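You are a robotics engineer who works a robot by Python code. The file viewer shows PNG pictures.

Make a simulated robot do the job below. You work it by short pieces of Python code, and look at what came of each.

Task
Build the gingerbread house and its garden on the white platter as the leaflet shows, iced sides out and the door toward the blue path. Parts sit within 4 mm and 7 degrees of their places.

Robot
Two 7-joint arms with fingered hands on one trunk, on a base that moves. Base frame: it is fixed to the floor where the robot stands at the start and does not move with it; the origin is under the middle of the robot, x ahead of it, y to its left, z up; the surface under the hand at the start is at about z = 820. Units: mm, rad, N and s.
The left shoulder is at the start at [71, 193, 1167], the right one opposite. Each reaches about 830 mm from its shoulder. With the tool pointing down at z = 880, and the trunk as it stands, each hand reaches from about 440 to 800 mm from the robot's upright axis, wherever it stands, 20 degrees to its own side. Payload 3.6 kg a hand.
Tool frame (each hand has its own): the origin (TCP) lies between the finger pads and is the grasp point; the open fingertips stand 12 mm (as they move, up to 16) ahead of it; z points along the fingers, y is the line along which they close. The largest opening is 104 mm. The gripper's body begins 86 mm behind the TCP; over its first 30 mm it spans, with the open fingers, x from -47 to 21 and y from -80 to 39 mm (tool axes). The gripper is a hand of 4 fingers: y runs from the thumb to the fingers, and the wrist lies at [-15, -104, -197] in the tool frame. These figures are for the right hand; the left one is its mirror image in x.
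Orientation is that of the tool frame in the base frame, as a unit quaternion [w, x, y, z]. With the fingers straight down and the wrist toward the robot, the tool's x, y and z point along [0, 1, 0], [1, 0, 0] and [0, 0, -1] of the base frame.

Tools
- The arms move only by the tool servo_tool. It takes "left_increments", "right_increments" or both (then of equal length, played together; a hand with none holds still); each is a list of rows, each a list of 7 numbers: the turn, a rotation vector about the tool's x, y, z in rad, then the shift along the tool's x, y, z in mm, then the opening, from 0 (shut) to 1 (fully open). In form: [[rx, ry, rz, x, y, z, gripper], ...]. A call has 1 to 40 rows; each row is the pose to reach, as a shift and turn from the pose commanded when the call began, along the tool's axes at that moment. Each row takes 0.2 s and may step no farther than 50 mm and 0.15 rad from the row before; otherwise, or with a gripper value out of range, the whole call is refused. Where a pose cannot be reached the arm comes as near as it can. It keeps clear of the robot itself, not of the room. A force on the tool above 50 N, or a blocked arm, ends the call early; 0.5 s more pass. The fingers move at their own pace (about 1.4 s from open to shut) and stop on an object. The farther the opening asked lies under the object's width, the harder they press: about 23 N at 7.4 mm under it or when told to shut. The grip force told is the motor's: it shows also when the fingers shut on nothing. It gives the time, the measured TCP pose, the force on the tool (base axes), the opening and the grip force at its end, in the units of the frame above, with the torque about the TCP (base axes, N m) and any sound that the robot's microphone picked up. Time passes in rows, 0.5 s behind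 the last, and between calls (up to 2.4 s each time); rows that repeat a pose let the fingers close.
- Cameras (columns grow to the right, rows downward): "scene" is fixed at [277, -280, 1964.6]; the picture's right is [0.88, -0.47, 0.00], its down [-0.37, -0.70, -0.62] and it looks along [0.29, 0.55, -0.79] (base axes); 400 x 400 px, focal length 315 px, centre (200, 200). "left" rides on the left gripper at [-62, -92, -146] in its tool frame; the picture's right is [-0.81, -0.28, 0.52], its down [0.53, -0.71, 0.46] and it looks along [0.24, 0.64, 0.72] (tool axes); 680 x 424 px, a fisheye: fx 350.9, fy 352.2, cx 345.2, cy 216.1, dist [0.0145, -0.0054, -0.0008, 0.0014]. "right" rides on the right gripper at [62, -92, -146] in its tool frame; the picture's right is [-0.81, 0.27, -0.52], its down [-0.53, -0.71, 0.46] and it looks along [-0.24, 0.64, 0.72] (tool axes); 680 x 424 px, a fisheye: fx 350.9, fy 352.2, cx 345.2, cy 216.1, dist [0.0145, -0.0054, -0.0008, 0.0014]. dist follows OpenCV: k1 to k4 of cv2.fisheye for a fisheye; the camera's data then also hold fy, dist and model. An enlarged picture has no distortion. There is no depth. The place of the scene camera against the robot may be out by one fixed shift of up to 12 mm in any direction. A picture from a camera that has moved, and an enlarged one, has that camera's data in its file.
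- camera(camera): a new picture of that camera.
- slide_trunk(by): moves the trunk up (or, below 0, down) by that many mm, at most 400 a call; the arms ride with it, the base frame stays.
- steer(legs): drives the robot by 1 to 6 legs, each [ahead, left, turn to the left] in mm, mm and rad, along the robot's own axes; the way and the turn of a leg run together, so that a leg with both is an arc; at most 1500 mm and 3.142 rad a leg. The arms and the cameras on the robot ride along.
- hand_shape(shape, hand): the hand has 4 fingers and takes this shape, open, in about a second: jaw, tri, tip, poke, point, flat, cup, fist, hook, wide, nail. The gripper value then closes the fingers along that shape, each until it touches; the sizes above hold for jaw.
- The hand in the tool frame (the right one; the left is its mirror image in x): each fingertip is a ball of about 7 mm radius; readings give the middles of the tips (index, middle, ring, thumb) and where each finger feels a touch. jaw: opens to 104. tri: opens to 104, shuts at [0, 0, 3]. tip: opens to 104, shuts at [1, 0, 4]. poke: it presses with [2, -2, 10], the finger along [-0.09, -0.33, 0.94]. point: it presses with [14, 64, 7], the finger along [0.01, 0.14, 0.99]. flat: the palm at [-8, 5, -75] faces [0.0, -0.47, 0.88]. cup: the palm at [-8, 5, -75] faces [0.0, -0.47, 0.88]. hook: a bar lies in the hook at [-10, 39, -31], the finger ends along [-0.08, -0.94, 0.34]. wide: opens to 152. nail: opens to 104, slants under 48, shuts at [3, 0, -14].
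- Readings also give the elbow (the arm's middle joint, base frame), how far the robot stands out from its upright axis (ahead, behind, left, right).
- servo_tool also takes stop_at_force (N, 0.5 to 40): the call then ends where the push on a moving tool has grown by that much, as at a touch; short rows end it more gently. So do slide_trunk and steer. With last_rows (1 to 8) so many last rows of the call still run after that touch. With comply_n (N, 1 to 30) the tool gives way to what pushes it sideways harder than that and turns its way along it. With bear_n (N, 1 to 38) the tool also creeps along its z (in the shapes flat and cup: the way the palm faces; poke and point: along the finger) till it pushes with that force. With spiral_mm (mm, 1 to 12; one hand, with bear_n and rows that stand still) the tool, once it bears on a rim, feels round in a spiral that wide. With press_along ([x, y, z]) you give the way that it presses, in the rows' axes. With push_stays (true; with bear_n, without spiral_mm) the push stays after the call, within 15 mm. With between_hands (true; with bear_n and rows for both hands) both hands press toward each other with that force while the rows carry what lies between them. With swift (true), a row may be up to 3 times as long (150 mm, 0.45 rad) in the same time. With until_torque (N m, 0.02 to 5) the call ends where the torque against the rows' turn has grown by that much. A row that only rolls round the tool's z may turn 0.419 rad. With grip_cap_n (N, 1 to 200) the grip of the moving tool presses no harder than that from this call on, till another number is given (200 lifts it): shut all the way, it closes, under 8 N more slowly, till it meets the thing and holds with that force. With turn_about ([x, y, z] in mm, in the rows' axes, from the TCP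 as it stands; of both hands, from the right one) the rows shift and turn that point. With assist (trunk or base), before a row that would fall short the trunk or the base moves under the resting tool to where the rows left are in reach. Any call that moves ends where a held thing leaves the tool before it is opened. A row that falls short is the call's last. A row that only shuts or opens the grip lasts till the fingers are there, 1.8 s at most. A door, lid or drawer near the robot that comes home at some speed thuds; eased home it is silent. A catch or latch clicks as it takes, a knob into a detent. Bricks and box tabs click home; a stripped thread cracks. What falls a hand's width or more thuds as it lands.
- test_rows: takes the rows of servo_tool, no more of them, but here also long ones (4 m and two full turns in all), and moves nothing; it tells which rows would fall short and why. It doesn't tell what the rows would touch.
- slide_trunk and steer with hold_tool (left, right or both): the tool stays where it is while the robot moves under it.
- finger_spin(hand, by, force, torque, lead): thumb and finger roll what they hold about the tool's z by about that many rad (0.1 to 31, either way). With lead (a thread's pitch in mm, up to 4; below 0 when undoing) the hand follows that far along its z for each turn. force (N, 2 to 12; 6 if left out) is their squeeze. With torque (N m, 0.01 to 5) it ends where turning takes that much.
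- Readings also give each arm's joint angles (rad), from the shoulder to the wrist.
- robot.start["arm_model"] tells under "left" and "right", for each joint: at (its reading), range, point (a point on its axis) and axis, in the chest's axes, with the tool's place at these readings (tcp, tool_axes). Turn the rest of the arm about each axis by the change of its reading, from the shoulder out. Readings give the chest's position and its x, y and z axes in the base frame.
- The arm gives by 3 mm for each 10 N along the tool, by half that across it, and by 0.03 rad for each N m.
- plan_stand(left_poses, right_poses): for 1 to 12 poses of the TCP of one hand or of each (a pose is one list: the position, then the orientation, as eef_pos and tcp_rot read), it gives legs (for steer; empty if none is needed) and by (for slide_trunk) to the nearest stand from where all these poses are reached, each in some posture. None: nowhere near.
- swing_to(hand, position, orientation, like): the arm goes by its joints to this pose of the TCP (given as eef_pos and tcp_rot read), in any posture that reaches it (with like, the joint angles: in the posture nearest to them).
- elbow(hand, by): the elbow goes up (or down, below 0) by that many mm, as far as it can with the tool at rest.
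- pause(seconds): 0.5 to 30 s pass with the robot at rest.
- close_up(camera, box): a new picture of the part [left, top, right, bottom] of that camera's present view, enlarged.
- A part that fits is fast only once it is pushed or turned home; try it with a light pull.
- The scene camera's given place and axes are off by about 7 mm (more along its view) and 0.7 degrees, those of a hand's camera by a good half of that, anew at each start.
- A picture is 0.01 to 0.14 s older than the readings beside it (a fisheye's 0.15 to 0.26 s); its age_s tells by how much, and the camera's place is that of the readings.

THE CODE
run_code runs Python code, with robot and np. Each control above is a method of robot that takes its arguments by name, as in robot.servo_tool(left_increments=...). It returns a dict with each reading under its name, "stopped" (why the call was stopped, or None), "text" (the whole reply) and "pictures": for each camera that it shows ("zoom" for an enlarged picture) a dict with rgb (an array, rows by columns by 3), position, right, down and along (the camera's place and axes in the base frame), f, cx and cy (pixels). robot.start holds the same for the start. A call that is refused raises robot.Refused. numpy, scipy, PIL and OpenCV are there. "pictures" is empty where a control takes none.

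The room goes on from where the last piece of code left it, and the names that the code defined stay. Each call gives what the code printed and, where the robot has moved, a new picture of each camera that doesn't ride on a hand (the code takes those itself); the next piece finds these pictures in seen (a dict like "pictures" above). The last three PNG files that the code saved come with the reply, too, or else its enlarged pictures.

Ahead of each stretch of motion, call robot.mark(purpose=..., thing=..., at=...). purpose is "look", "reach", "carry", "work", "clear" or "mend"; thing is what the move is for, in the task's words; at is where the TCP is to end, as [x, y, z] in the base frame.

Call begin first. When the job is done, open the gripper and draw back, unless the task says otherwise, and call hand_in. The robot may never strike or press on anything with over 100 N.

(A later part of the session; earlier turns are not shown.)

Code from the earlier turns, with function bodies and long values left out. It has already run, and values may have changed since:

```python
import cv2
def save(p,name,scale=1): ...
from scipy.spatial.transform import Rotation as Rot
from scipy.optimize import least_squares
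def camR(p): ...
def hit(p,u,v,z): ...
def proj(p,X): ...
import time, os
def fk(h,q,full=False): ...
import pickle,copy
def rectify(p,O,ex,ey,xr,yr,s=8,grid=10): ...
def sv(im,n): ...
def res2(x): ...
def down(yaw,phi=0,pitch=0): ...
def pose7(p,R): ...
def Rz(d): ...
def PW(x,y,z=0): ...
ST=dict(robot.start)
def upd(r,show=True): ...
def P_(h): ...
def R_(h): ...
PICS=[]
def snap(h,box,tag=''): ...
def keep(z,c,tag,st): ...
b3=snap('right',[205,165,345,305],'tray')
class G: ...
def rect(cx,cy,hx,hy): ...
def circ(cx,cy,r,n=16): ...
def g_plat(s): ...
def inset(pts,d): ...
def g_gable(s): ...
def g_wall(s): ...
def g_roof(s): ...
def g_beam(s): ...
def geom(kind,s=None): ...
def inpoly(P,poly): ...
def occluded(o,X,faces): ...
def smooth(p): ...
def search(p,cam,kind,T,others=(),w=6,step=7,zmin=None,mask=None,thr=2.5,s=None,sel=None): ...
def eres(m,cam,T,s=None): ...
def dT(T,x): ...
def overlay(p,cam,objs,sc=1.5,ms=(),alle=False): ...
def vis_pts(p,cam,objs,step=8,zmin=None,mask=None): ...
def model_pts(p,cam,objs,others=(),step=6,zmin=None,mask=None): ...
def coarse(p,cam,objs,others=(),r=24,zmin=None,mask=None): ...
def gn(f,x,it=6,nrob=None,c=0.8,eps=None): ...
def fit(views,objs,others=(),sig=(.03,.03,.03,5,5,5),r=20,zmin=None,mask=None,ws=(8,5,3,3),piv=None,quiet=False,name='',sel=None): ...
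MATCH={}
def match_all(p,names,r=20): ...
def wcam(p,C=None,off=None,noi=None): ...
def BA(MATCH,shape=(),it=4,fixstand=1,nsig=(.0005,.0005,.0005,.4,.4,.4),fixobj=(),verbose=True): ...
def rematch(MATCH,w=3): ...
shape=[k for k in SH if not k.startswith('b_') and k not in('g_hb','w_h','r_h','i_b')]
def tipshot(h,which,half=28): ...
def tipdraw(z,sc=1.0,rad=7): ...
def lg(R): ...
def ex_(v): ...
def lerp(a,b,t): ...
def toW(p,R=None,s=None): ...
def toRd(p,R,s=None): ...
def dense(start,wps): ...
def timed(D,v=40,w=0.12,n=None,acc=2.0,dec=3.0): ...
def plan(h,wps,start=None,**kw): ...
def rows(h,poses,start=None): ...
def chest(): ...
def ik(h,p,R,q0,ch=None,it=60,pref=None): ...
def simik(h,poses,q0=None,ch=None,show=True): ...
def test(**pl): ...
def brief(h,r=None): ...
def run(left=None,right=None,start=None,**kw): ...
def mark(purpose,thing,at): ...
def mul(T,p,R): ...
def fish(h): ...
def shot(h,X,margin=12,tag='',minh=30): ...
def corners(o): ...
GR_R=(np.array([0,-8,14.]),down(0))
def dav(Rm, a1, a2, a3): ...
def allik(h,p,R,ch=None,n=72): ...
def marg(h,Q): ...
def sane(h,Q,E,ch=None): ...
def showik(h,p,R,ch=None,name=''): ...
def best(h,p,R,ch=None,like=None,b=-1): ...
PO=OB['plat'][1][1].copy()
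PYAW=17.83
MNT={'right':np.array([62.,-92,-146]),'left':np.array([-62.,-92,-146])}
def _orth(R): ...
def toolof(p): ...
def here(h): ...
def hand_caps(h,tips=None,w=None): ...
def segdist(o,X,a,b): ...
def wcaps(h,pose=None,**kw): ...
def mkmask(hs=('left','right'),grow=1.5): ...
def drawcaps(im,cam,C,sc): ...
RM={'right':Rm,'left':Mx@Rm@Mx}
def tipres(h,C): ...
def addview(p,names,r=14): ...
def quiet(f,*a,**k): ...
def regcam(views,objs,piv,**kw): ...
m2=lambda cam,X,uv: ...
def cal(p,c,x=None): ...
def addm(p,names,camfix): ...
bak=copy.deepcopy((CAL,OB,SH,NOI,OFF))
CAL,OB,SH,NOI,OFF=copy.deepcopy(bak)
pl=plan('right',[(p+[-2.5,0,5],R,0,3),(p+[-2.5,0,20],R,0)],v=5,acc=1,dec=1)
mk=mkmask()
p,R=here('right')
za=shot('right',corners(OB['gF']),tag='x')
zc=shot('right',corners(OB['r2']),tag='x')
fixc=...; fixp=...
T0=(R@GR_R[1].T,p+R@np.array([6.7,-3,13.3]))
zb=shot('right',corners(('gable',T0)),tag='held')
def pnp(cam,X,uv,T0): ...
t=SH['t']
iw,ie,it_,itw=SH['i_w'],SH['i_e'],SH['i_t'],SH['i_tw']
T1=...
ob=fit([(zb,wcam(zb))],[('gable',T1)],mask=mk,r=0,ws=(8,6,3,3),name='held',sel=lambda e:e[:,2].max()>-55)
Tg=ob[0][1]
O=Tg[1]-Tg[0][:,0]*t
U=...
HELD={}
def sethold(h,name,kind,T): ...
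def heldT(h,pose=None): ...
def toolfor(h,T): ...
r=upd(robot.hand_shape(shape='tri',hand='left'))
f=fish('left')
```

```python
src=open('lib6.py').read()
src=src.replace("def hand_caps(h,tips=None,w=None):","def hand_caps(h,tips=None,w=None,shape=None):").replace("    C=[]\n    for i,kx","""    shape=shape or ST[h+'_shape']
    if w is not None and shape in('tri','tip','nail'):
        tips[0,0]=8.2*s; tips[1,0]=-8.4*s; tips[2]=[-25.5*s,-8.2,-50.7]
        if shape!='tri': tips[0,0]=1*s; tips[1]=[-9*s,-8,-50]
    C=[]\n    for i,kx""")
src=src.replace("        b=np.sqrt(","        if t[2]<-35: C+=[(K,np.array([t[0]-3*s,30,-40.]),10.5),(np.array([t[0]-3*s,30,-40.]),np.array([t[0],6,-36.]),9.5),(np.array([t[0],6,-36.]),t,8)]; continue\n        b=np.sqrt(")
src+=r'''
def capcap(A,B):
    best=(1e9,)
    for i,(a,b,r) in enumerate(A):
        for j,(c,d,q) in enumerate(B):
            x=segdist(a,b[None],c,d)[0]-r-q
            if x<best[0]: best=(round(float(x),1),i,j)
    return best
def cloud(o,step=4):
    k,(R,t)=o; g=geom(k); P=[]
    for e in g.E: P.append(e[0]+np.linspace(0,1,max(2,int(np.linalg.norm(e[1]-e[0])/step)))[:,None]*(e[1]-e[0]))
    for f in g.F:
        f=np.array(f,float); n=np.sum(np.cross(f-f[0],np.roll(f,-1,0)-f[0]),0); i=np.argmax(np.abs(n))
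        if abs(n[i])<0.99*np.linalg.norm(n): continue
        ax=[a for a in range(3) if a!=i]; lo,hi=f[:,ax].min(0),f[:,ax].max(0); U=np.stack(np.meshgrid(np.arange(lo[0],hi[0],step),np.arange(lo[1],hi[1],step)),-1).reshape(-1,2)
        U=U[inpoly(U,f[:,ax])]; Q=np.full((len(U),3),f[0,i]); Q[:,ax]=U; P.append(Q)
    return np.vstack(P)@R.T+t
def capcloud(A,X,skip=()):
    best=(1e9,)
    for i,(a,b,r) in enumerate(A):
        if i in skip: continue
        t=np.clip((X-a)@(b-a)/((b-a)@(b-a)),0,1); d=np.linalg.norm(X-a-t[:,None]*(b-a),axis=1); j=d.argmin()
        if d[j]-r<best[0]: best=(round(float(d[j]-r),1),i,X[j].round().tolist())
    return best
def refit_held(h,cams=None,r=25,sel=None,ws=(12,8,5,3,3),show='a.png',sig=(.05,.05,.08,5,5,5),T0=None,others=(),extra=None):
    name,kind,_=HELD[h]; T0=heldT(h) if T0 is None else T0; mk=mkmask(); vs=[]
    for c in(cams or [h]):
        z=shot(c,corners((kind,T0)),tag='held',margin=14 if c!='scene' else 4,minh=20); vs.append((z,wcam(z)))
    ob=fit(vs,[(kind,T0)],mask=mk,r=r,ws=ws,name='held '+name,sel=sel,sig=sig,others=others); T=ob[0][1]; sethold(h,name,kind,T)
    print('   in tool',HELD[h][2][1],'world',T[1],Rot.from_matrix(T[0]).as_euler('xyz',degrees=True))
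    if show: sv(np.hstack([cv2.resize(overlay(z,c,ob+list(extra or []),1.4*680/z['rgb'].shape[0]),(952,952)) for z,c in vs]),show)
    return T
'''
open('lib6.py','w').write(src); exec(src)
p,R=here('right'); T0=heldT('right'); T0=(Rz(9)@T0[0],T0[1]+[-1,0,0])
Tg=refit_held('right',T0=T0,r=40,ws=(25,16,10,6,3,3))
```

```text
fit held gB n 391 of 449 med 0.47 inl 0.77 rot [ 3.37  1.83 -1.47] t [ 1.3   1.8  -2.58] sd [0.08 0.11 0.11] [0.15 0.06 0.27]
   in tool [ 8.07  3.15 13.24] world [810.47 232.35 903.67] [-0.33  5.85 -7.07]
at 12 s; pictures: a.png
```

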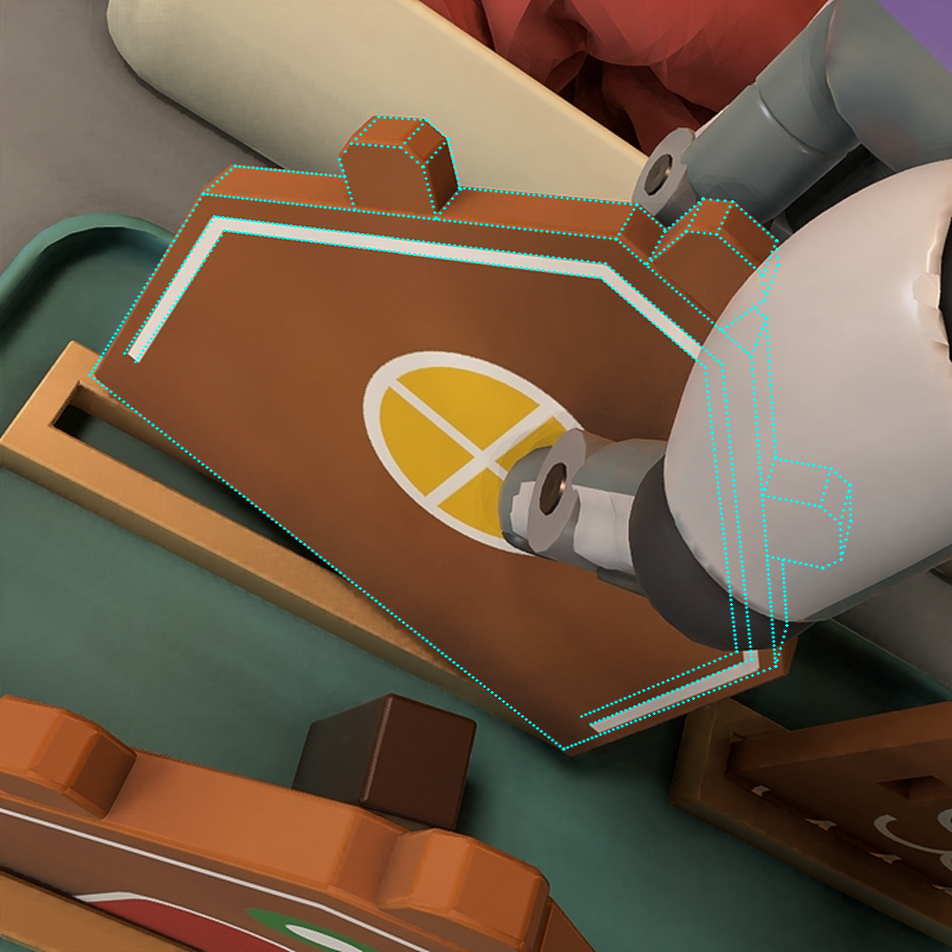

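```python
src=open('lib1.py').read()
src=src.replace("def __init__(s): s.E=[];s.N=[];s.F=[]","def __init__(s): s.E=[];s.N=[];s.F=[];s.B=[]")
src=src.replace("def line(s,a,b,n1,n2=None): s.E.append([a,b]);","def line(s,a,b,n1,n2=None,br=0): s.B.append(br*np.cross(n1,np.subtract(b,a)) if br else (0,0,0)); s.E.append([a,b]);")
src=src.replace("def loop(s,pts,n,closed=True):","def loop(s,pts,n,closed=True,br=0):").replace("s.line(pts[i],pts[(i+1)%len(pts)],n)","s.line(pts[i],pts[(i+1)%len(pts)],n,br=br)")
src=src.replace("def done(s): ","def done(s): s.B=np.array(s.B,float); ")
src=src.replace("def L(p): g.loop([[a,b,0] for a,b in p],U)","def L(p,br=-1): g.loop([[a,b,0] for a,b in p],U,br=br)").replace("[s['p_front'],s['p_hw']]])","[s['p_front'],s['p_hw']]],1)").replace("L(rect(0,0,s['p_gx']-w,s['p_gy']-w))","L(rect(0,0,s['p_gx']-w,s['p_gy']-w),1)")
src=src.replace("inset(ic,d*s['i_h'])],[-1,0,0],False)","inset(ic,d*s['i_h'])],[-1,0,0],False,br=-d)").replace("s['wi_hy'],s['wi_hz'])],[-1,0,0])","s['wi_hy'],s['wi_hz'])],[-1,0,0],br=-1)")
src=src.replace("s['b_sb'],s['b_sa'])],[0,0,1])","s['b_sb'],s['b_sa'])],[0,0,1],br=-1)").replace("s['b_pw'],s['b_pw'])],[0,0,1])","s['b_pw'],s['b_pw'])],[0,0,1],br=-1)")
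src=src.replace("    sc=np.where(pk,","""    Bv=g.B[ei]@R.T; hb=np.linalg.norm(Bv,axis=1)>0
    if hb.any():
        sg=np.sign(np.sum((proj(cam,X+1e-4*Bv)-uv)*nr,1))*hb; pk&=((prof[:,2:]-prof[:,:-2]).sum(2)*sg[:,None])>=0
    sc=np.where(pk,""")
# roof icing arcs
src=src.replace("            if m<0 or True: g.loop([[m*t,a,b] for a,b in rect(k*s['r_hy'],-s['r_hz'],s['r_a'],s['r_b'])],[m,0,0])","""            g.loop([[m*t,a,b] for a,b in rect(k*s['r_hy'],-s['r_hz'],s['r_a'],s['r_b'])],[m,0,0])
    th=np.radians(np.linspace(210,330,5))
    for row in range(3):
        for c in range(-2,3):
            for d in(-1,1):
                rr=(s['r_p']/2+d*s['i_h'])*1.023; g.loop([[-t-0.2,c*s['r_p']+rr*np.cos(a),-s['r_z0']-row*s['r_dz']+rr*np.sin(a)] for a in th],[-1,0,0],False,br=-d)""")
i0=src.index("SH=dict("); i1=src.index("def g_plat"); src=src[:i0]+src[i1:]
open('lib1.py','w').write(src); SH.update(r_p=20.25,r_z0=12.2,r_dz=19.3,wi_hy=13.4,wi_hz=12.3); exec(src)
src=open('lib2.py').read()
src=src.replace("fit.MS=MS;","fit.score=float(np.sum(1/(1+(rr/0.7)**2))); fit.MS=MS;")
src+=r'''
def mfit(views,objs,n=6,pert=(.03,.03,.04,1.5,1.5,1.5),seed=0,quiet=False,name='',**kw):
    rng=np.random.default_rng(seed); piv=np.array(kw.pop('piv',objs[0][1][1])); best=None
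    for i in range(n):
        x=rng.normal(size=6)*pert*(i>0); base=objs if (best is None or i<n//2) else best[1]; x=x*(1 if base is objs else .4); Rr=ex_(x[:3])
        try: ob=fit(views,[(k,(Rr@T[0],Rr@(T[1]-piv)+piv+x[3:])) for k,T in base],quiet=True,piv=piv,**kw)
        except Exception as e: continue
        if best is None or fit.score>best[0]: best=(fit.score,ob)
    kw.update(r=0,ws=(3,3)); return fit(views,best[1],quiet=quiet,name=name,piv=piv,**kw)
'''
open('lib2.py','w').write(src); exec(src)
src=open('lib6.py').read().replace("ob=fit(vs,[(kind,T0)],mask=mk","ob=mfit(vs,[(kind,T0)],mask=mk"); open('lib6.py','w').write(src); exec(src)
t0=time.time(); Tg=refit_held('right',r=20); print(time.time()-t0)
rematch(MATCH,5); shape=[k for k in SH if not k.startswith('b_') and k not in('g_hb','w_h','r_h','i_b')]
quiet(BA,MATCH,shape,it=3,nsig=(.001,.001,.001,1,1,1)); rematch(MATCH,3); BA(MATCH,shape,it=3,nsig=(.001,.001,.001,1,1,1))
sv(overlay(PICS[6],wcam(PICS[6]),list(OB.values())),'b.png'); sv(overlay(b3,wcam(b3),list(OB.values())),'c.png')
```

```text
fit held gB n 433 of 452 med 0.26 inl 0.91 rot [-0. -0.  0.] t [-0.  0.  0.] sd [0.06 0.08 0.08] [0.1  0.05 0.17]
   in tool [ 8.42  1.25 10.58] world [808.55 232.58 906.33] [-1.06  5.18 -7.74]
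8.04179334640503
scene [0.03 0.03 0.06] [1.89 6.04 2.71 0.  ] sd [0.05 0.08 0.09] [2.21 1.46 1.91 0.  ]
left [0.14 0.12 0.13] [ 2.82 -1.98 -4.83 -0.  ] sd [0.07 0.07 0.09] [0.76 0.65 1.67 0.  ]
right [0.   0.52 0.18] [-0.84 -1.01  5.47 -0.  ] sd [0.07 0.06 0.08] [0.56 0.52 1.7  0.  ]
('left', 0.0) [ 0.01  0.03 -0.05] [ 0.32 -0.02  0.05]
('st', 0) [-0.07 -2.08] 0.0882606030318784
gF [740.65 229.06 888.39] [-0.04 -0.13  3.7 ] [1.36 0.77 1.49]
gB [806.25 233.08 888.02] [ 0.01 -0.02  3.47] [1.42 0.79 1.5 ]
w1 [610.62 220.85 885.72] [0.   0.01 3.61] [1.27 0.8  1.5 ]
w2 [675.7  224.92 885.76] [ 0.   -0.02  3.6 ] [1.31 0.78 1.5 ]
r1 [752.29  48.64 906.18] [ 0.01 -0.04  3.58] [1.46 0.96 1.48]
r2 [817.54  52.74 906.07] [ 0.03 -0.06  3.56] [1.51 0.97 1.48]
plat [674.25 596.71 837.05] [ 0.    0.   17.68] [1.4  0.72 1.55]
('right', 0.0) [0.   0.   0.02] [ 0.18 -0.39 -0.45]
('left', 3.5) [-0.01 -0.02  0.04] [ 0.25  0.11 -0.52]
('st', 1) [0. 0.] -7.264542784188325e-10
('right', 3.5) [ 0.05 -0.05  0.07] [0.2  0.08 0.78]
('right', 6.0) [-0.13  0.02 -0.11] [ 0.14  1.37 -1.17]
('right', 9.1) [0.08 0.04 0.03] [-0.13 -1.5   1.21]
('left', 9.1) [-0.01 -0.01  0.01] [-0.53  0.52  0.16]
{'p_back': 75.38, 'p_front': -165.76, 'p_hw': 160.77, 'p_gx': 60.27, 'p_gy': 56.25, 'p_gw': 4.41, 'p_tx': 5.02, 'p_ty': 122.54, 'p_thy': 10.47, 'p_cx': -80.36, 'p_cy': 90.41, 'p_cr': 6.37, 'p_dx1': -100.47, 'p_dx2': -140.63, 'p_dy': 26.13, 'p_dr': 9.5, 'p_fx': -143.61, 'p_fy': 95.44, 'p_fhy': 40.6, 'p_b0': -67.14, 'p_b1': -162.69, 'p_bw': 11.07, 't': 4.03, 'g_hw': 59.79, 'g_rise': 47.87, 'g_tw': 12.02, 'tab_w': 6.74, 'tab_h': 11.15, 'tab_c': 2.79, 'tab_s': 33.8, 'tab_t': 3.66, 'i_w': 55.26, 'i_e': -2.92, 'i_t': 42.31, 'i_tw': 10.0, 'i_h': 1.26, 'w_hl': 54.92, 'wi_y': 26.07, 'wi_z': -29.63, 'wi_hy': 13.37, 'wi_hz':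 13.34, 'r_hl': 78.16, 'r_t': 3.5, 'r_hy': 60.25, 'r_hz': 31.53, 'r_a': 4.94, 'r_b': 7.78, 'r_p': 20.08, 'r_z0': 12.03, 'r_dz': 19.09}
med [0.19, 0.2, 0.14, 0.12, 0.12, 0.1, 0.09, 0.15, 0.2, 0.15, 0.09, 0.09, 0.25, 0.15, 0.09, 0.11, 0.11, 0.11, 0.15, 0.3, 0.18, 0.1, 0.14, 0.13, 0.07, 0.42, 0.25, 0.13, 0.17, 0.22, 0.37, 0.07, 0.29, 0.28, 0.1, 0.12, 0.1, 0.08, 0.07, 0.28, 0.25, 0.2, 0.19, 0.17, 0.16, 0.55, 0.75, 0.25, 0.72, 0.44, 0.63, 0.23, 0.06]
at 12 s; pictures: a.png, b.png, c.png
```

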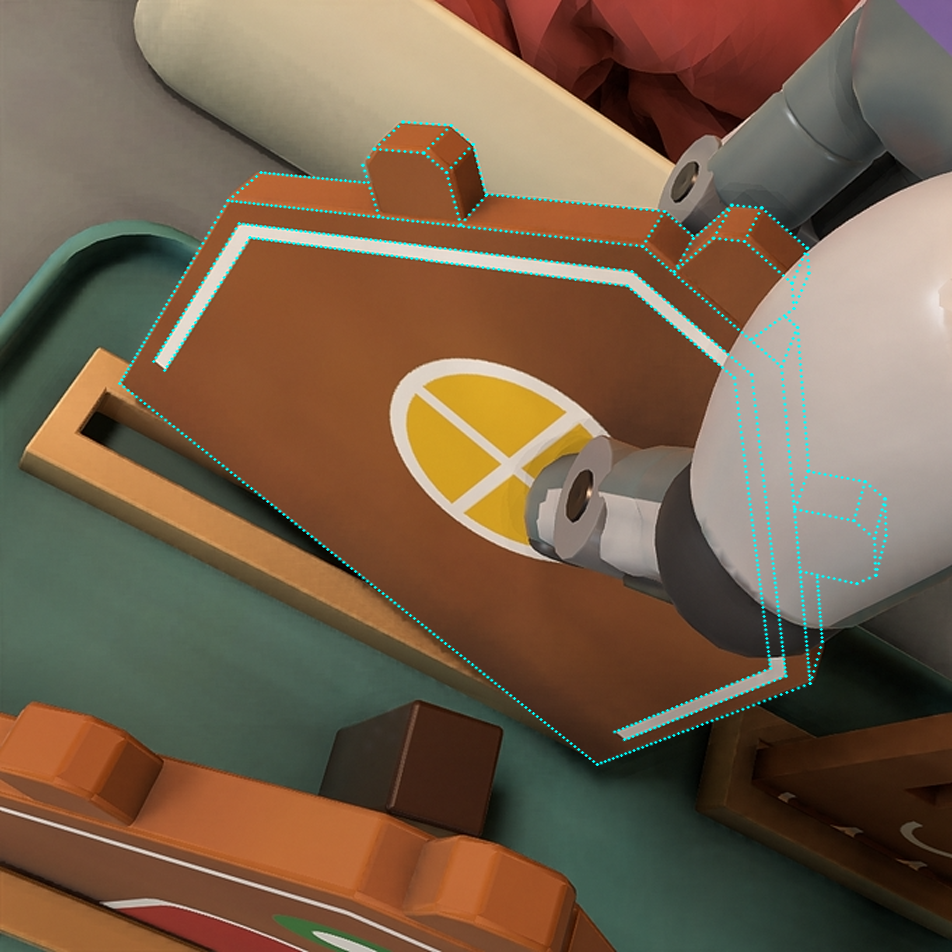

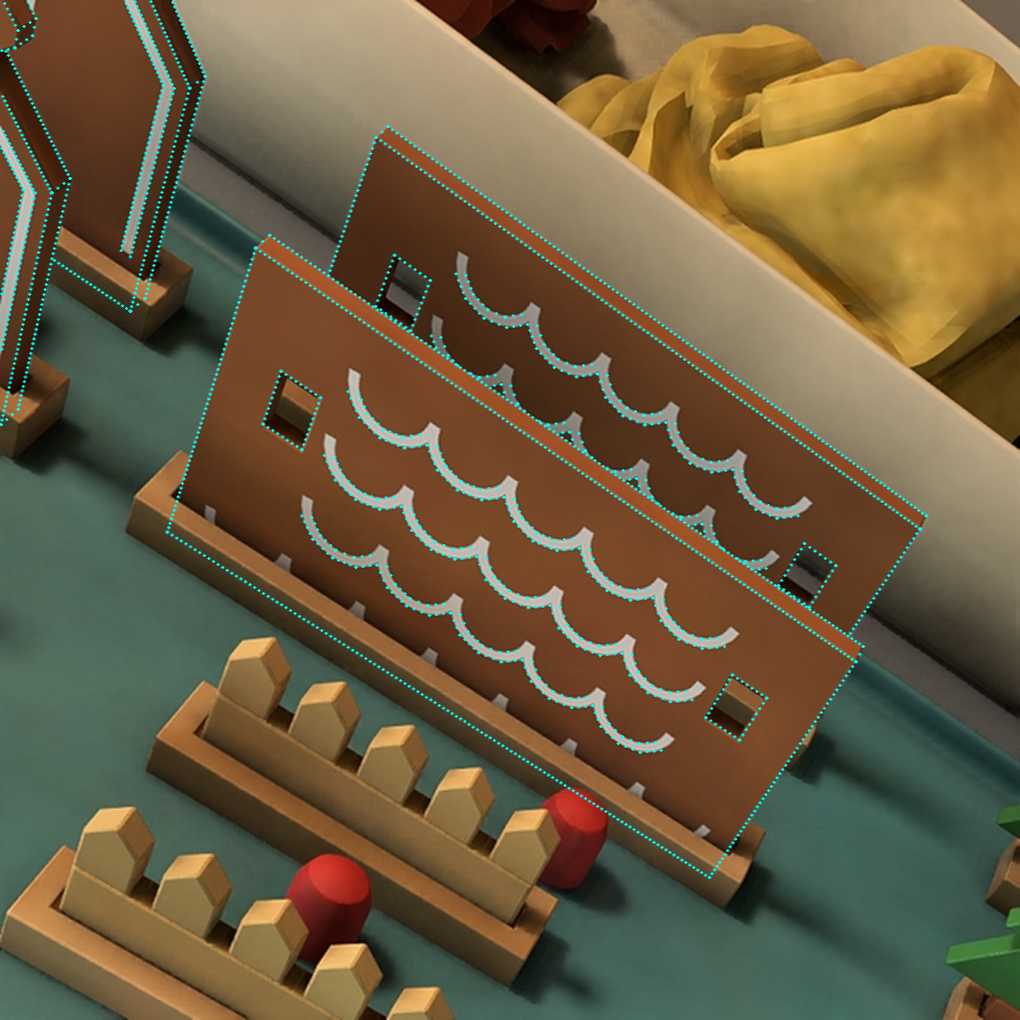

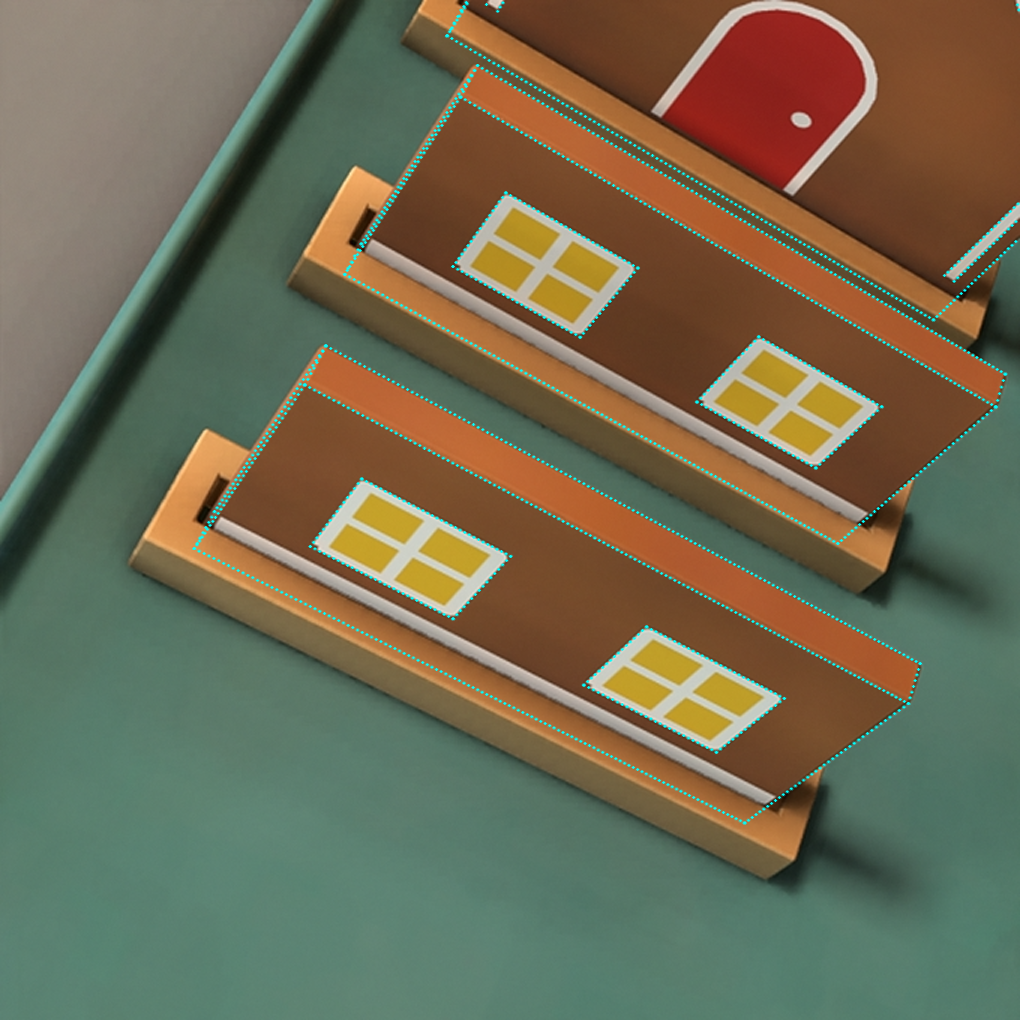

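```python
Tg=refit_held('right',r=12,show=None)
Th=(Rz(30),np.array([590,320,1025.]))
pH,RH=toolfor('right',Th); p,R=here('right')
plR=plan('right',[(np.array([p[0],p[1],pH[2]+8]),R,0,35),(pH,RH,0)],v=30)
GR_L=(np.array([0,36,0.]),down(180,40))
pL,RL_=mul(Th,*GR_L); pre=pL-65*RL_[:,2]
plL=plan('left',[(pre,RL_,0.36)]); n=max(len(plL),len(plR)); print(len(plL),len(plR))
plL=plan('left',[(pre,RL_,0.36)],n=n+2); plR=plR+[plR[-1]]*(len(plL)-len(plR))
simik('right',plR); qL=simik('left',plL); test(left=plL,right=plR)
tipsR=np.array(ST['right_fingertips']); XF=cloud(OB['gF'])
for i in range(0,len(plL),2):
    G_=cloud(('gable',heldT('right',plR[i])),8)
    print(i,capcap(wcaps('left',plL[i],w=104*plL[i][2]),wcaps('right',plR[i])),capcloud(wcaps('left',plL[i],w=104*plL[i][2]),G_),'gable-front %.0f'%np.min(np.linalg.norm(G_[:,None]-XF[None,::3],axis=2)))
for w in(37,8): print('at grasp',capcap(wcaps('left',(pL,RL_),w=w),wcaps('right',(pH,RH))),capcloud(wcaps('left',(pL,RL_),w=w),cloud(('gable',Th)),skip=(2,5,11)))
print('right opened',capcap(wcaps('left',(pL,RL_),w=8),wcaps('right',(pH,RH),w=36)))
```

```text
fit held gB n 431 of 456 med 0.25 inl 0.91 rot [ 0. -0. -0.] t [ 0. -0. -0.] sd [0.06 0.08 0.07] [0.1  0.05 0.17]
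   in tool [ 9.36 -0.41  8.5 ] world [806.84 233.41 908.41] [-1.18  5.03 -7.77]
25 14
right n 27 err 0.0 0.000 margin 0.51 step 0.19 elbow z>=1134 q [ 2.22  0.62 -1.58  1.93 -1.88  1.01 -2.42] elbow [ 414.  -50. 1208.] wrist [ 515.  221. 1221.] ext 389
left n 27 err 0.0 0.000 margin 0.37 step 0.13 elbow z>=1061 q [ 1.67  0.74 -0.76  1.67  2.12 -1.63 -1.86] elbow [ 380.  687. 1093.] wrist [ 584.  539. 1236.] ext 445
every row is in reach
0 (371.8, 1, 17) (473.4, 2, [811.0, 293.0, 915.0]) gable-front 41
2 (341.1, 1, 17) (432.5, 2, [811.0, 293.0, 967.0]) gable-front 42
4 (310.9, 0, 17) (385.4, 2, [800.0, 297.0, 1024.0]) gable-front 45
6 (262.4, 0, 17) (309.1, 2, [736.0, 319.0, 1030.0]) gable-front 19
8 (224.2, 0, 17) (239.2, 2, [670.0, 339.0, 1029.0]) gable-front 39
10 (198.2, 0, 17) (178.1, 2, [612.0, 360.0, 1027.0]) gable-front 82
12 (154.1, 4, 12) (136.6, 2, [569.0, 372.0, 1025.0]) gable-front 113
14 (130.2, 4, 12) (114.8, 5, [570.0, 362.0, 1054.0]) gable-front 117
16 (113.1, 4, 12) (94.1, 5, [570.0, 362.0, 1054.0]) gable-front 117
18 (97.5, 5, 0) (75.7, 5, [570.0, 362.0, 1054.0]) gable-front 117
20 (84.1, 5, 0) (59.3, 5, [564.0, 359.0, 1054.0]) gable-front 117
22 (72.8, 5, 0) (44.3, 5, [564.0, 359.0, 1054.0]) gable-front 117
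24 (60.1, 11, 0) (33.6, 5, [564.0, 359.0, 1054.0]) gable-front 117
26 (51.1, 11, 0) (30.9, 5, [564.0, 359.0, 1054.0]) gable-front 117
at grasp (21.7, 11, 1) (0.2, 7, [566.0, 354.0, 1060.0])
at grasp (18.3, 5, 2) (0.2, 7, [566.0, 354.0, 1060.0])
right opened (19.5, 11, 2)
at 12 s; pictures: scene, 202_zoom.png
```

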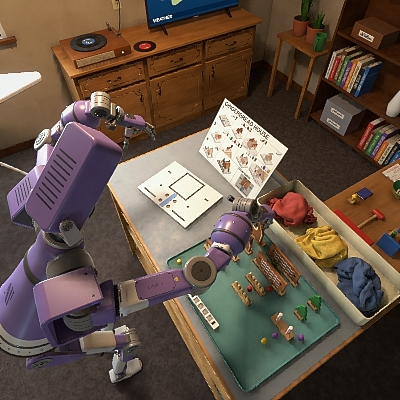

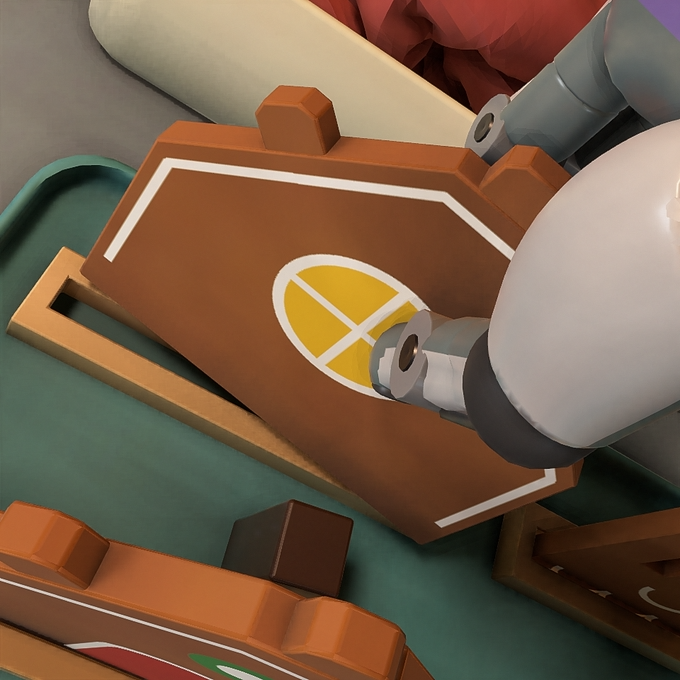

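```python
GR_L=(np.array([0,44,1.]),down(180,40))
pL,RL_=mul(Th,*GR_L); pre=pL-55*RL_[:,2]
plR=plan('right',[(np.array([p[0],p[1],pH[2]+12]),R,0,35),(pH,RH,0)],v=24)
plL=plan('left',[(pre,RL_,0.36)],w=0.135)
mark('carry','back gable (to the hand-over)',pH)
r=run(left=plL,right=plR); print(ST['right_fingertips'],ST['left_fingertips'])
Tg=refit_held('right',r=20)
zL=shot('left',corners(('gable',Tg)),tag='held'); ob=mfit([(zL,wcam(zL))],[('gable',Tg)],mask=mkmask(),r=30,ws=(12,8,5,3,3),name='from left'); TgL=ob[0][1]
print('left sees',TgL[1]-Tg[1],np.degrees(lg(TgL[0]@Tg[0].T)))
sv(overlay(zL,wcam(zL),ob),'b.png'); save(fish('left'),'c.png',1.4)
```

```text
t 16.7 rows 23 stopped: None right_touch: [[5.7, 3.3, 3.6], [-10.0, -1.0, 4.8], [-24.8, -4.3, -0.9], [-0.5, -7.0, 3.2]] | left joints allow a turn about the tool's z of: [1.571, -2.618] | right joints allow a turn about the tool's z of: [5.934, -0.349]
left pos [ 551.46  388.61 1068.23] F [0.1, -0.3, 0.0] T [0.02, -0.01, 0.02] w 38.5 gf 0.0 q [ 1.52  0.62 -0.52  1.69  1.98 -1.77 -1.79] elb [384.8, 661.8, 1057.0]
   off target [ 1.13 -0.12  0.1 ] [ 0.08 -0.22 -0.04]
right pos [ 595.88  310.98 1033.88] F [0.0, 0.4, -0.2] T [-0.02, 0.0, -0.01] w 0.1 gf 23.3 q [ 1.94  0.59 -1.25  1.94 -2.    1.23 -2.51] elb [419.8, -41.3, 1142.5]
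   off target [-0.05 -1.76  0.39] [ 0.17 -0.32 -0.22]
[[5.0, 7.4, 4.1], [-10.9, 3.7, 3.4], [-26.3, 0.5, -1.4], [0.8, -11.1, 2.0]] [[-8.1, 25.5, 3.9], [8.2, 26.0, 3.4], [24.5, -7.4, -55.2], [-0.2, -25.7, 3.4]]
fit held gB n 437 of 446 med 0.19 inl 0.91 rot [0.01 0.   0.01] t [-0.01 -0.01  0.02] sd [0.06 0.07 0.07] [0.11 0.06 0.15]
   in tool [8.24 0.09 8.61] world [ 591.14  317.78 1025.31] [-0.48 -0.98 26.91]
fit from left n 141 of 165 med 0.24 inl 0.94 rot [-0.01 -0.01  0.  ] t [-0.   -0.03 -0.02] sd [0.23 0.14 0.12] [0.14 1.18 0.87]
left sees [ 2.56 -1.64 -0.31] [ 0.05 -0.03 -0.11]
at 17 s; pictures: scene, a.png, b.png, c.png
```

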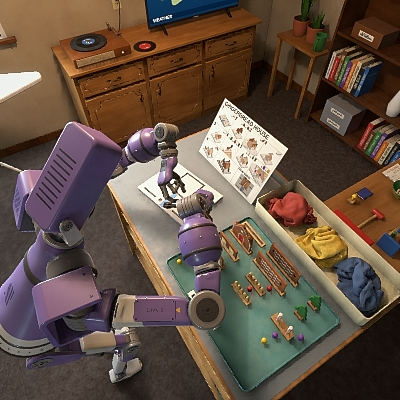

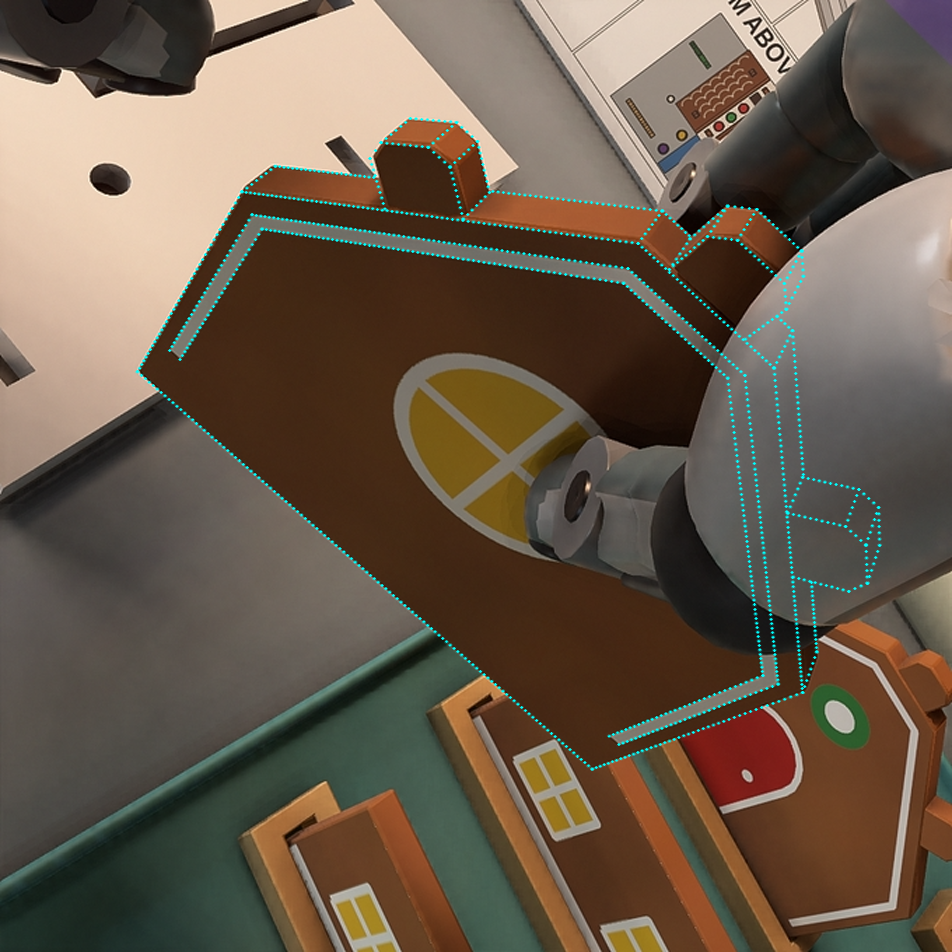

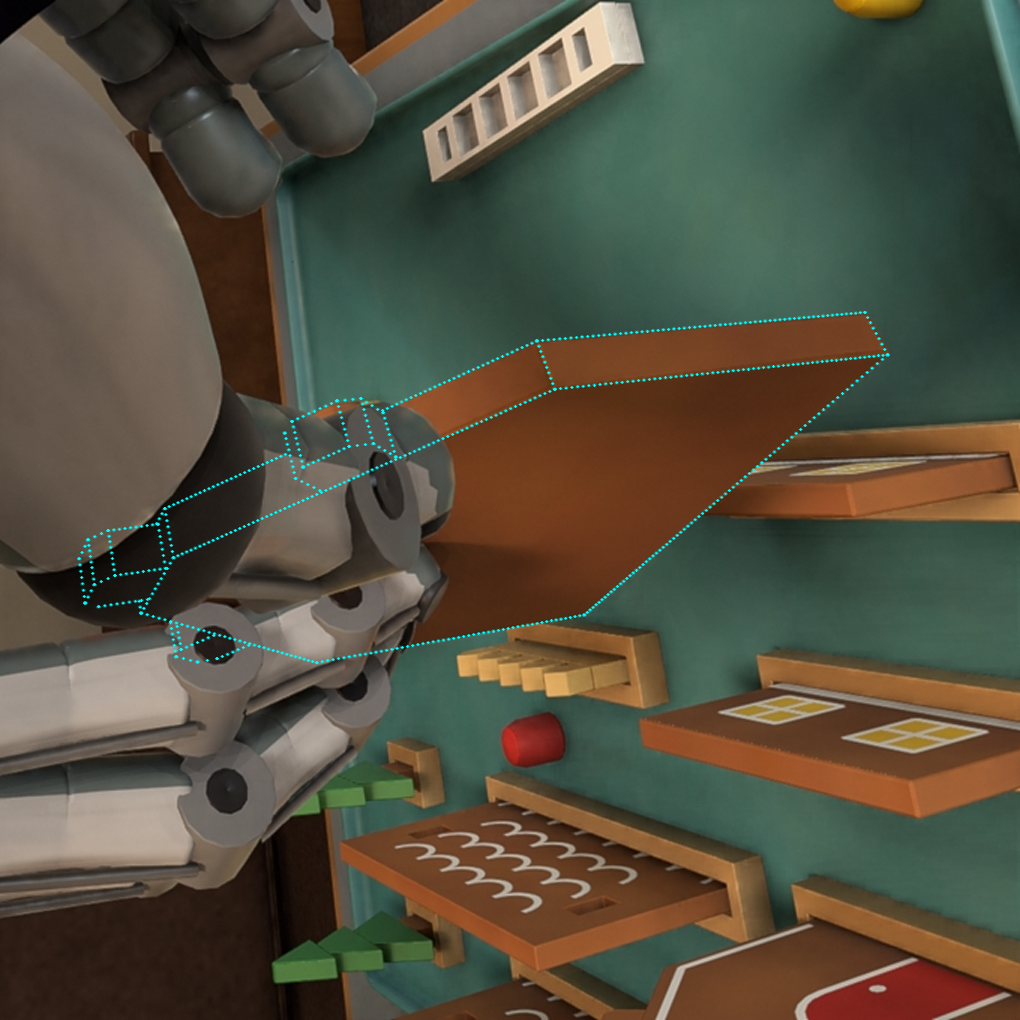

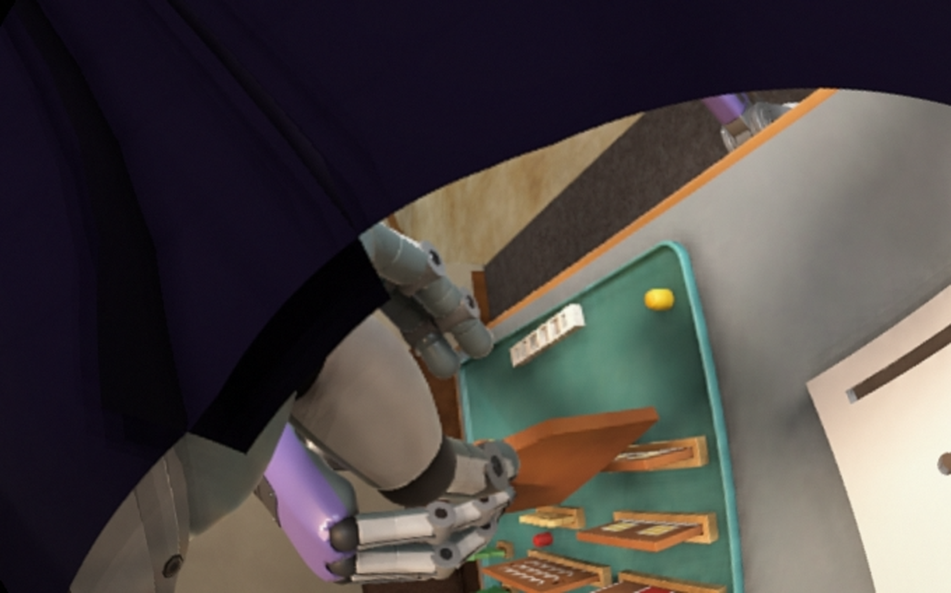

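```python
def addview(p,names,r=25,others=()):
    cam=wcam(p); mk=mkmask(); oth=list(others); faces=[np.array(f)@T[0].T+T[1] for k,T in oth for f in geom(k).F]
    p['mask']=(lambda c,X,uv: mk(c,X,uv)|occluded(np.array(c['position']),X,faces)) if faces else mk
    out=[]; zm=lambda n: None if n=='plat' else 838
    ob=fit([(p,cam)],[OB[n] for n in names],zmin=zm(names[0]),r=r,sig=(.005,.005,.005,3,3,3),ws=(10,6,4,3),name=p['cam']+str(names),mask=p['mask'],piv=np.array(cam['position']))
    for i,n in enumerate(names):
        fit([(p,cam)],[ob[i]],others=ob[:i]+ob[i+1:],zmin=zm(n),r=0,ws=(5,3,3),sig=(.01,.01,.01,1,1,1),quiet=True,mask=p['mask'])
        if fit.MS and len(fit.MS[0][0]['ei'])>45 and fit.q>0.6: out.append((n,fit.MS[0][0])); print('   ',n,len(fit.MS[0][0]['ei']),round(fit.q,2),end='')
    print(); MATCH[[i for i,q in enumerate(PICS) if q is p][0]]=out
G_=[('gable',Tg)]
v1=shot('right',np.vstack([corners(OB['gF']),corners(OB['w1'])]),tag='tray'); addview(v1,['gF','w1','w2'],others=G_)
v2=shot('right',corners(OB['plat']),tag='plat'); addview(v2,['plat'],others=G_)
v3=shot('left',np.vstack([corners(OB['w1']),corners(OB['r1']),corners(OB['w2'])]),tag='tray'); addview(v3,['w1','w2','r1','gF'],others=G_)
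v4=snap('left',[560,220,680,400],'plat'); v4['stand']=1; addview(v4,['plat'])
NS=(.001,.001,.001,1,1,1)
quiet(BA,MATCH,shape,it=3,nsig=NS); rematch(MATCH,3); BA(MATCH,shape,it=3,nsig=NS)
sv(np.hstack([overlay(v,wcam(v),[OB[n] for n in OB if n!='gB'],1.1) for v in(v2,v3)]),'a.png')
```

```text
fit right['gF', 'w1', 'w2'] n 501 of 503 med 0.12 inl 0.92 rot [-0.03  0.02 -0.07] t [ 0.43 -0.87  0.41] sd [0.1  0.1  0.05] [0.41 0.65 0.54]
    gF 190 0.89    w1 142 0.89    w2 168 0.98
fit right['plat'] n 356 of 360 med 0.05 inl 0.99 rot [-0.07 -0.03 -0.11] t [ 0.11 -0.45  0.01] sd [0.13 0.1  0.07] [0.7  0.74 1.06]
    plat 356 0.99
fit left['w1', 'w2', 'r1', 'gF'] n 677 of 680 med 0.27 inl 0.90 rot [-0.24 -0.14 -0.28] t [3.76 0.31 0.42] sd [0.06 0.07 0.02] [0.37 0.35 0.47]
    w1 59 0.9    w2 166 0.98    r1 241 0.97    gF 212 0.89
fit left['plat'] n 202 of 203 med 0.22 inl 0.99 rot [-0.04 -0.19 -0.17] t [ 2.72 -1.01  1.49] sd [0.19 0.19 0.08] [1.07 0.98 0.67]
    plat 203 0.98
scene [0.01 0.08 0.11] [1.99 5.55 4.38 0.  ] sd [0.05 0.07 0.07] [1.8  1.35 1.77 0.  ]
left [0.13 0.18 0.12] [ 3.02 -3.01 -3.72 -0.  ] sd [0.06 0.05 0.06] [0.61 0.5  0.82 0.  ]
right [-0.01  0.56  0.22] [-0.69 -1.23  6.25 -0.  ] sd [0.05 0.05 0.07] [0.47 0.47 0.96 0.  ]
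('left', 0.0) [ 0.05  0.01 -0.02] [ 0.3   0.02 -0.24]
('st', 0) [-0.11 -1.28] 0.05357640286821
gF [741.3  228.6  888.62] [-0.04 -0.18  3.59] [0.75 0.62 0.93]
gB [806.83 232.56 888.23] [ 0.01 -0.04  3.44] [0.8  0.65 0.93]
w1 [611.52 220.56 885.83] [-0.01  0.02  3.52] [0.68 0.61 0.93]
w2 [676.42 224.56 886.  ] [ 0.   -0.03  3.55] [0.71 0.61 0.93]
r1 [752.56  48.42 906.54] [ 0.01 -0.04  3.52] [0.9  0.79 0.92]
r2 [817.8   52.45 906.36] [ 0.01 -0.05  3.49] [0.94 0.81 0.92]
plat [675.3  595.69 837.42] [ 0.    0.   17.61] [0.68 0.56 0.96]
('right', 0.0) [ 0.01  0.   -0.01] [ 0.23 -0.62 -0.39]
('left', 3.5) [ 0.02 -0.03  0.09] [ 0.24 -0.22 -0.43]
('st', 1) [-0.  0.] 1.4165138179035417e-09
('right', 3.5) [ 0.03 -0.04  0.07] [ 0.29 -0.39  0.94]
('right', 6.0) [-0.17  0.05 -0.11] [ 0.42  1.37 -1.24]
('right', 9.1) [0.08 0.07 0.06] [ 0.31 -1.42  0.97]
('left', 9.1) [ 0.02 -0.01  0.04] [-0.59  0.2   0.28]
('right', 16.7) [ 0.06 -0.05 -0.  ] [-0.13 -0.09  0.14]
('left', 16.7) [-0.08  0.04 -0.11] [ 1.02 -1.16  0.27]
{'p_back': 75.24, 'p_front': -165.43, 'p_hw': 160.46, 'p_gx': 60.14, 'p_gy': 56.14, 'p_gw': 4.42, 'p_tx': 5.01, 'p_ty': 122.31, 'p_thy': 10.45, 'p_cx': -80.21, 'p_cy': 90.25, 'p_cr': 6.39, 'p_dx1': -100.27, 'p_dx2': -140.36, 'p_dy': 26.08, 'p_dr': 9.49, 'p_fx': -143.34, 'p_fy': 95.22, 'p_fhy': 40.51, 'p_b0': -67.01, 'p_b1': -162.38, 'p_bw': 11.06, 't': 4.02, 'g_hw': 59.69, 'g_rise': 47.85, 'g_tw': 11.98, 'tab_w': 6.74, 'tab_h': 11.15, 'tab_c': 2.75, 'tab_s': 33.77, 'tab_t': 3.55, 'i_w': 55.21, 'i_e': -2.95, 'i_t': 42.25, 'i_tw': 9.98, 'i_h': 1.25, 'w_hl': 54.84, 'wi_y': 26.04, 'wi_z': -29.62, 'wi_hy': 13.34, 'wi_hz': 13.32, 'r_hl': 78.05, 'r_t': 3.49, 'r_hy': 60.13, 'r_hz': 31.47, 'r_a': 4.95, 'r_b': 7.76, 'r_p': 20.05, 'r_z0': 12.0, 'r_dz': 19.06}
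med [0.16, 0.2, 0.15, 0.13, 0.14, 0.11, 0.09, 0.14, 0.21, 0.15, 0.13, 0.08, 0.25, 0.22, 0.07, 0.09, 0.11, 0.12, 0.16, 0.31, 0.25, 0.11, 0.14, 0.11, 0.06, 0.41, 0.28, 0.14, 0.15, 0.25, 0.38, 0.06, 0.28, 0.27, 0.1, 0.13, 0.1, 0.09, 0.09, 0.24, 0.28, 0.17, 0.2, 0.19, 0.16, 0.38, 0.77, 0.25, 0.74, 0.31, 0.61, 0.23, 0.07, 0.17, 0.19, 0.07, 0.07, 0.55, 0.39, 0.28, 0.17, 0.17]
at 17 s; pictures: a.png
```

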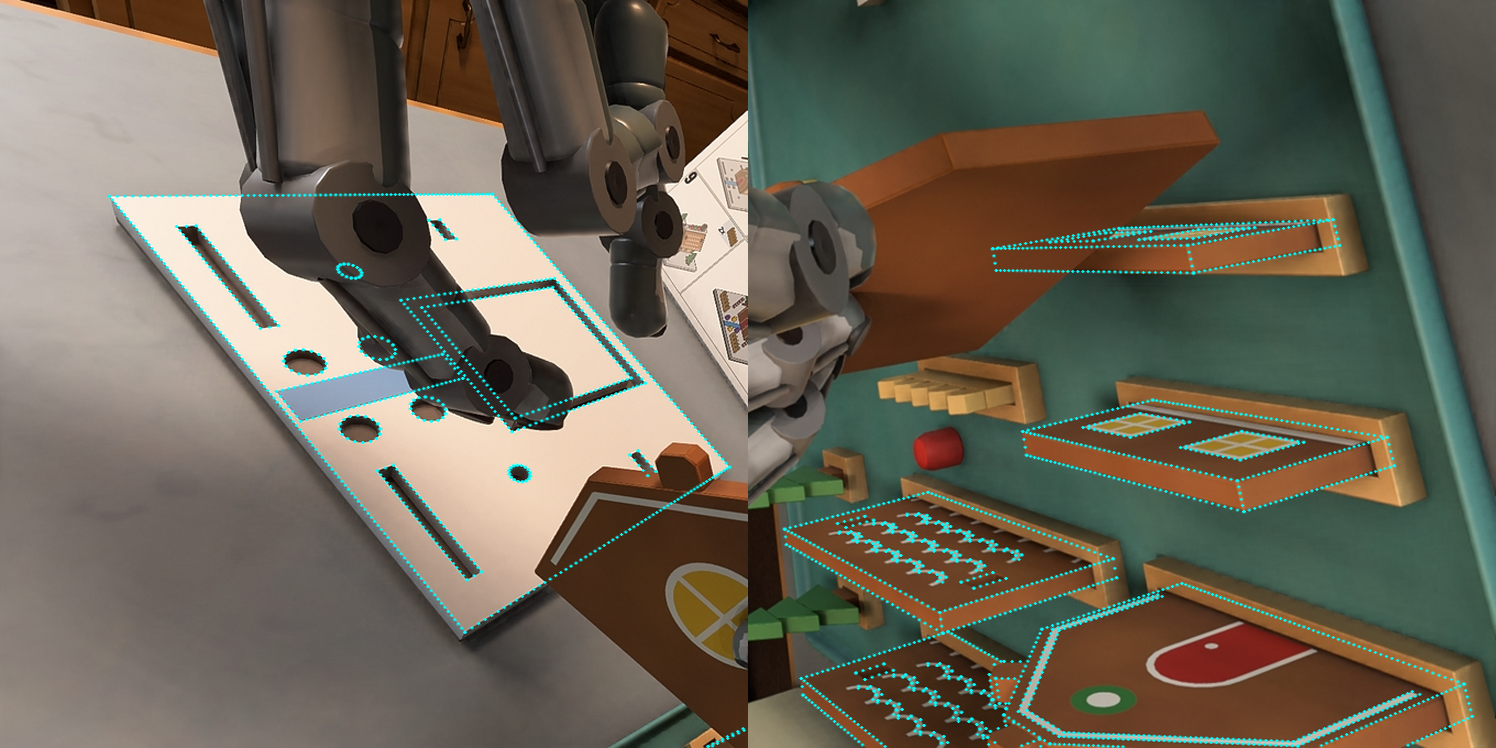

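```python
lib=r'''
def toolof(p):
    h=p['cam']; c=wcam(p); x=CAL[h]; Rc=camR(c)@ex_(x[:3]).T; pc=np.array(c['position'])-Rc@x[3:6]; R=Rc@RM[h].T; return pc-R@MNT[h],R
def register(h,views,objs,others=(),r=25,zmin=None,sig=(.004,.004,.004,2.5,2.5,2.5),ws=(10,6,4,3),mask=None,sel=None):
    """sets this station's pose error from fixed things"""
    vs=[(z,wcam(z)) for z in views]; piv=np.array(vs[0][1]['position']); p0=here(h)[0]
    ob=fit(vs,objs,others=others,piv=piv,r=r,zmin=zmin,sig=sig,ws=ws,mask=mask or mkmask(),quiet=True,sel=sel); x=fit.x.copy(); Rr=ex_(x[:3])
    c=vs[0][1]; Rn=Rr.T@camR(c); pn=piv-Rr.T@x[3:]
    k=(h,views[0]['clock']); c0=wcam(views[0],noi=np.zeros(6)); R0=camR(c0); NOI[k]=np.r_[lg(R0.T@Rn),R0.T@(pn-c0['position'])]
    print('register',h,'n',sum(len(m[0]['ei']) for m in fit.MS),'inl %.2f'%fit.q,'hand is off its reading by',here(h)[0]-toW(toolof0(views[0])[0]),np.degrees(lg(Rn@R0.T)))
def toolof0(p):
    h=p['cam']; R=camR(p)@RM[h].T; return np.array(p['position'])-R@MNT[h],R
def setplat():
    global PO,PYAW
    PO=OB['plat'][1][1].copy(); PYAW=Rot.from_matrix(OB['plat'][1][0]).as_euler('xyz',degrees=True)[2]
def camgap(h,q):
    p,R,P,A=fk(h,q,True); c=p+R@MNT[h]; return segdist(P[3],P[5][None],c,c+1e-3)[0]
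'''
open('lib7.py','w').write(lib); exec(lib); setplat()
print('camera to forearm axis',camgap('left',ST['left_joint angles']),camgap('right',ST['right_joint angles']))
Tg=refit_held('right',r=12,show=None,cams=['right','left'])
pL,RL_=mul(Tg,*GR_L); print(pL,here('left')[0])
print(capcap(wcaps('left',(pL,RL_),w=36),wcaps('right')))
mark('reach','back gable (taken over by the left hand)',pL)
pl=plan('left',[(pL,RL_,0.28)],v=22); pl+=[(pL,RL_,0.0)]
r=run(left=pl); print(ST['left_fingertips'],ST['right_fingertips']); brief('right')
Tg=refit_held('right',r=20,cams=['right','left'])
```

```text
camera to forearm axis 53.77622085105087 93.35561153200337
fit held gB n 595 of 616 med 0.22 inl 0.86 rot [-0.  0. -0.] t [ 0. -0. -0.] sd [0.05 0.06 0.05] [0.06 0.04 0.08]
   in tool [8.04 0.75 8.87] world [ 591.75  318.48 1025.  ] [-0.41 -0.99 26.89]
[ 571.84  357.72 1025.69] [ 550.64  389.11 1067.04]
(27.0, 11, 1)
t 20.0 rows 7 stopped: None left_touch: [[-9.1, 2.3, 4.1], [5.9, 3.6, 3.6], -, [-1.1, -4.5, 3.3]] | right_touch: [[5.5, 3.2, 4.0], [-10.5, -1.0, 3.4], [-26.6, -3.3, -1.5], [-0.5, -7.3, 2.6]] | left joints allow a turn about the tool's z of: [1.571, -3.316]
left pos [ 572.53  357.22 1026.59] F [-0.9, -2.4, 0.0] T [0.0, -0.03, -0.01] w 1.9 gf 22.7 q [ 1.5   0.53 -0.59  1.59  1.88 -1.76 -1.92] elb [393.7, 633.7, 1039.3]
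   off target [ 0.69 -0.5   0.9 ] [-0.26  0.23  0.28]
[[-8.4, 8.2, 4.2], [6.9, 8.7, 4.2], [25.6, -6.8, -57.8], [-1.0, -8.9, 2.7]] [[5.0, 7.4, 4.1], [-10.9, 3.7, 3.4], [-27.4, 0.4, -1.1], [-0.2, -11.6, 1.7]]
right pos [ 596.11  310.95 1033.71] F [0.5, 2.2, -0.8] T [0.02, -0.04, -0.04] w 0.1 gf 23.2 q [ 1.94  0.59 -1.25  1.94 -2.    1.23 -2.51] elb [419.8, -41.3, 1142.5]
fit held gB n 458 of 480 med 0.43 inl 0.72 rot [ 0.   -0.    0.01] t [-0.01  0.    0.  ] sd [0.07 0.06 0.06] [0.07 0.05 0.08]
   in tool [7.3  1.28 9.81] world [ 592.98  317.9  1024.05] [-3.26 -1.59 27.11]
at 20 s; pictures: scene, a.png
```

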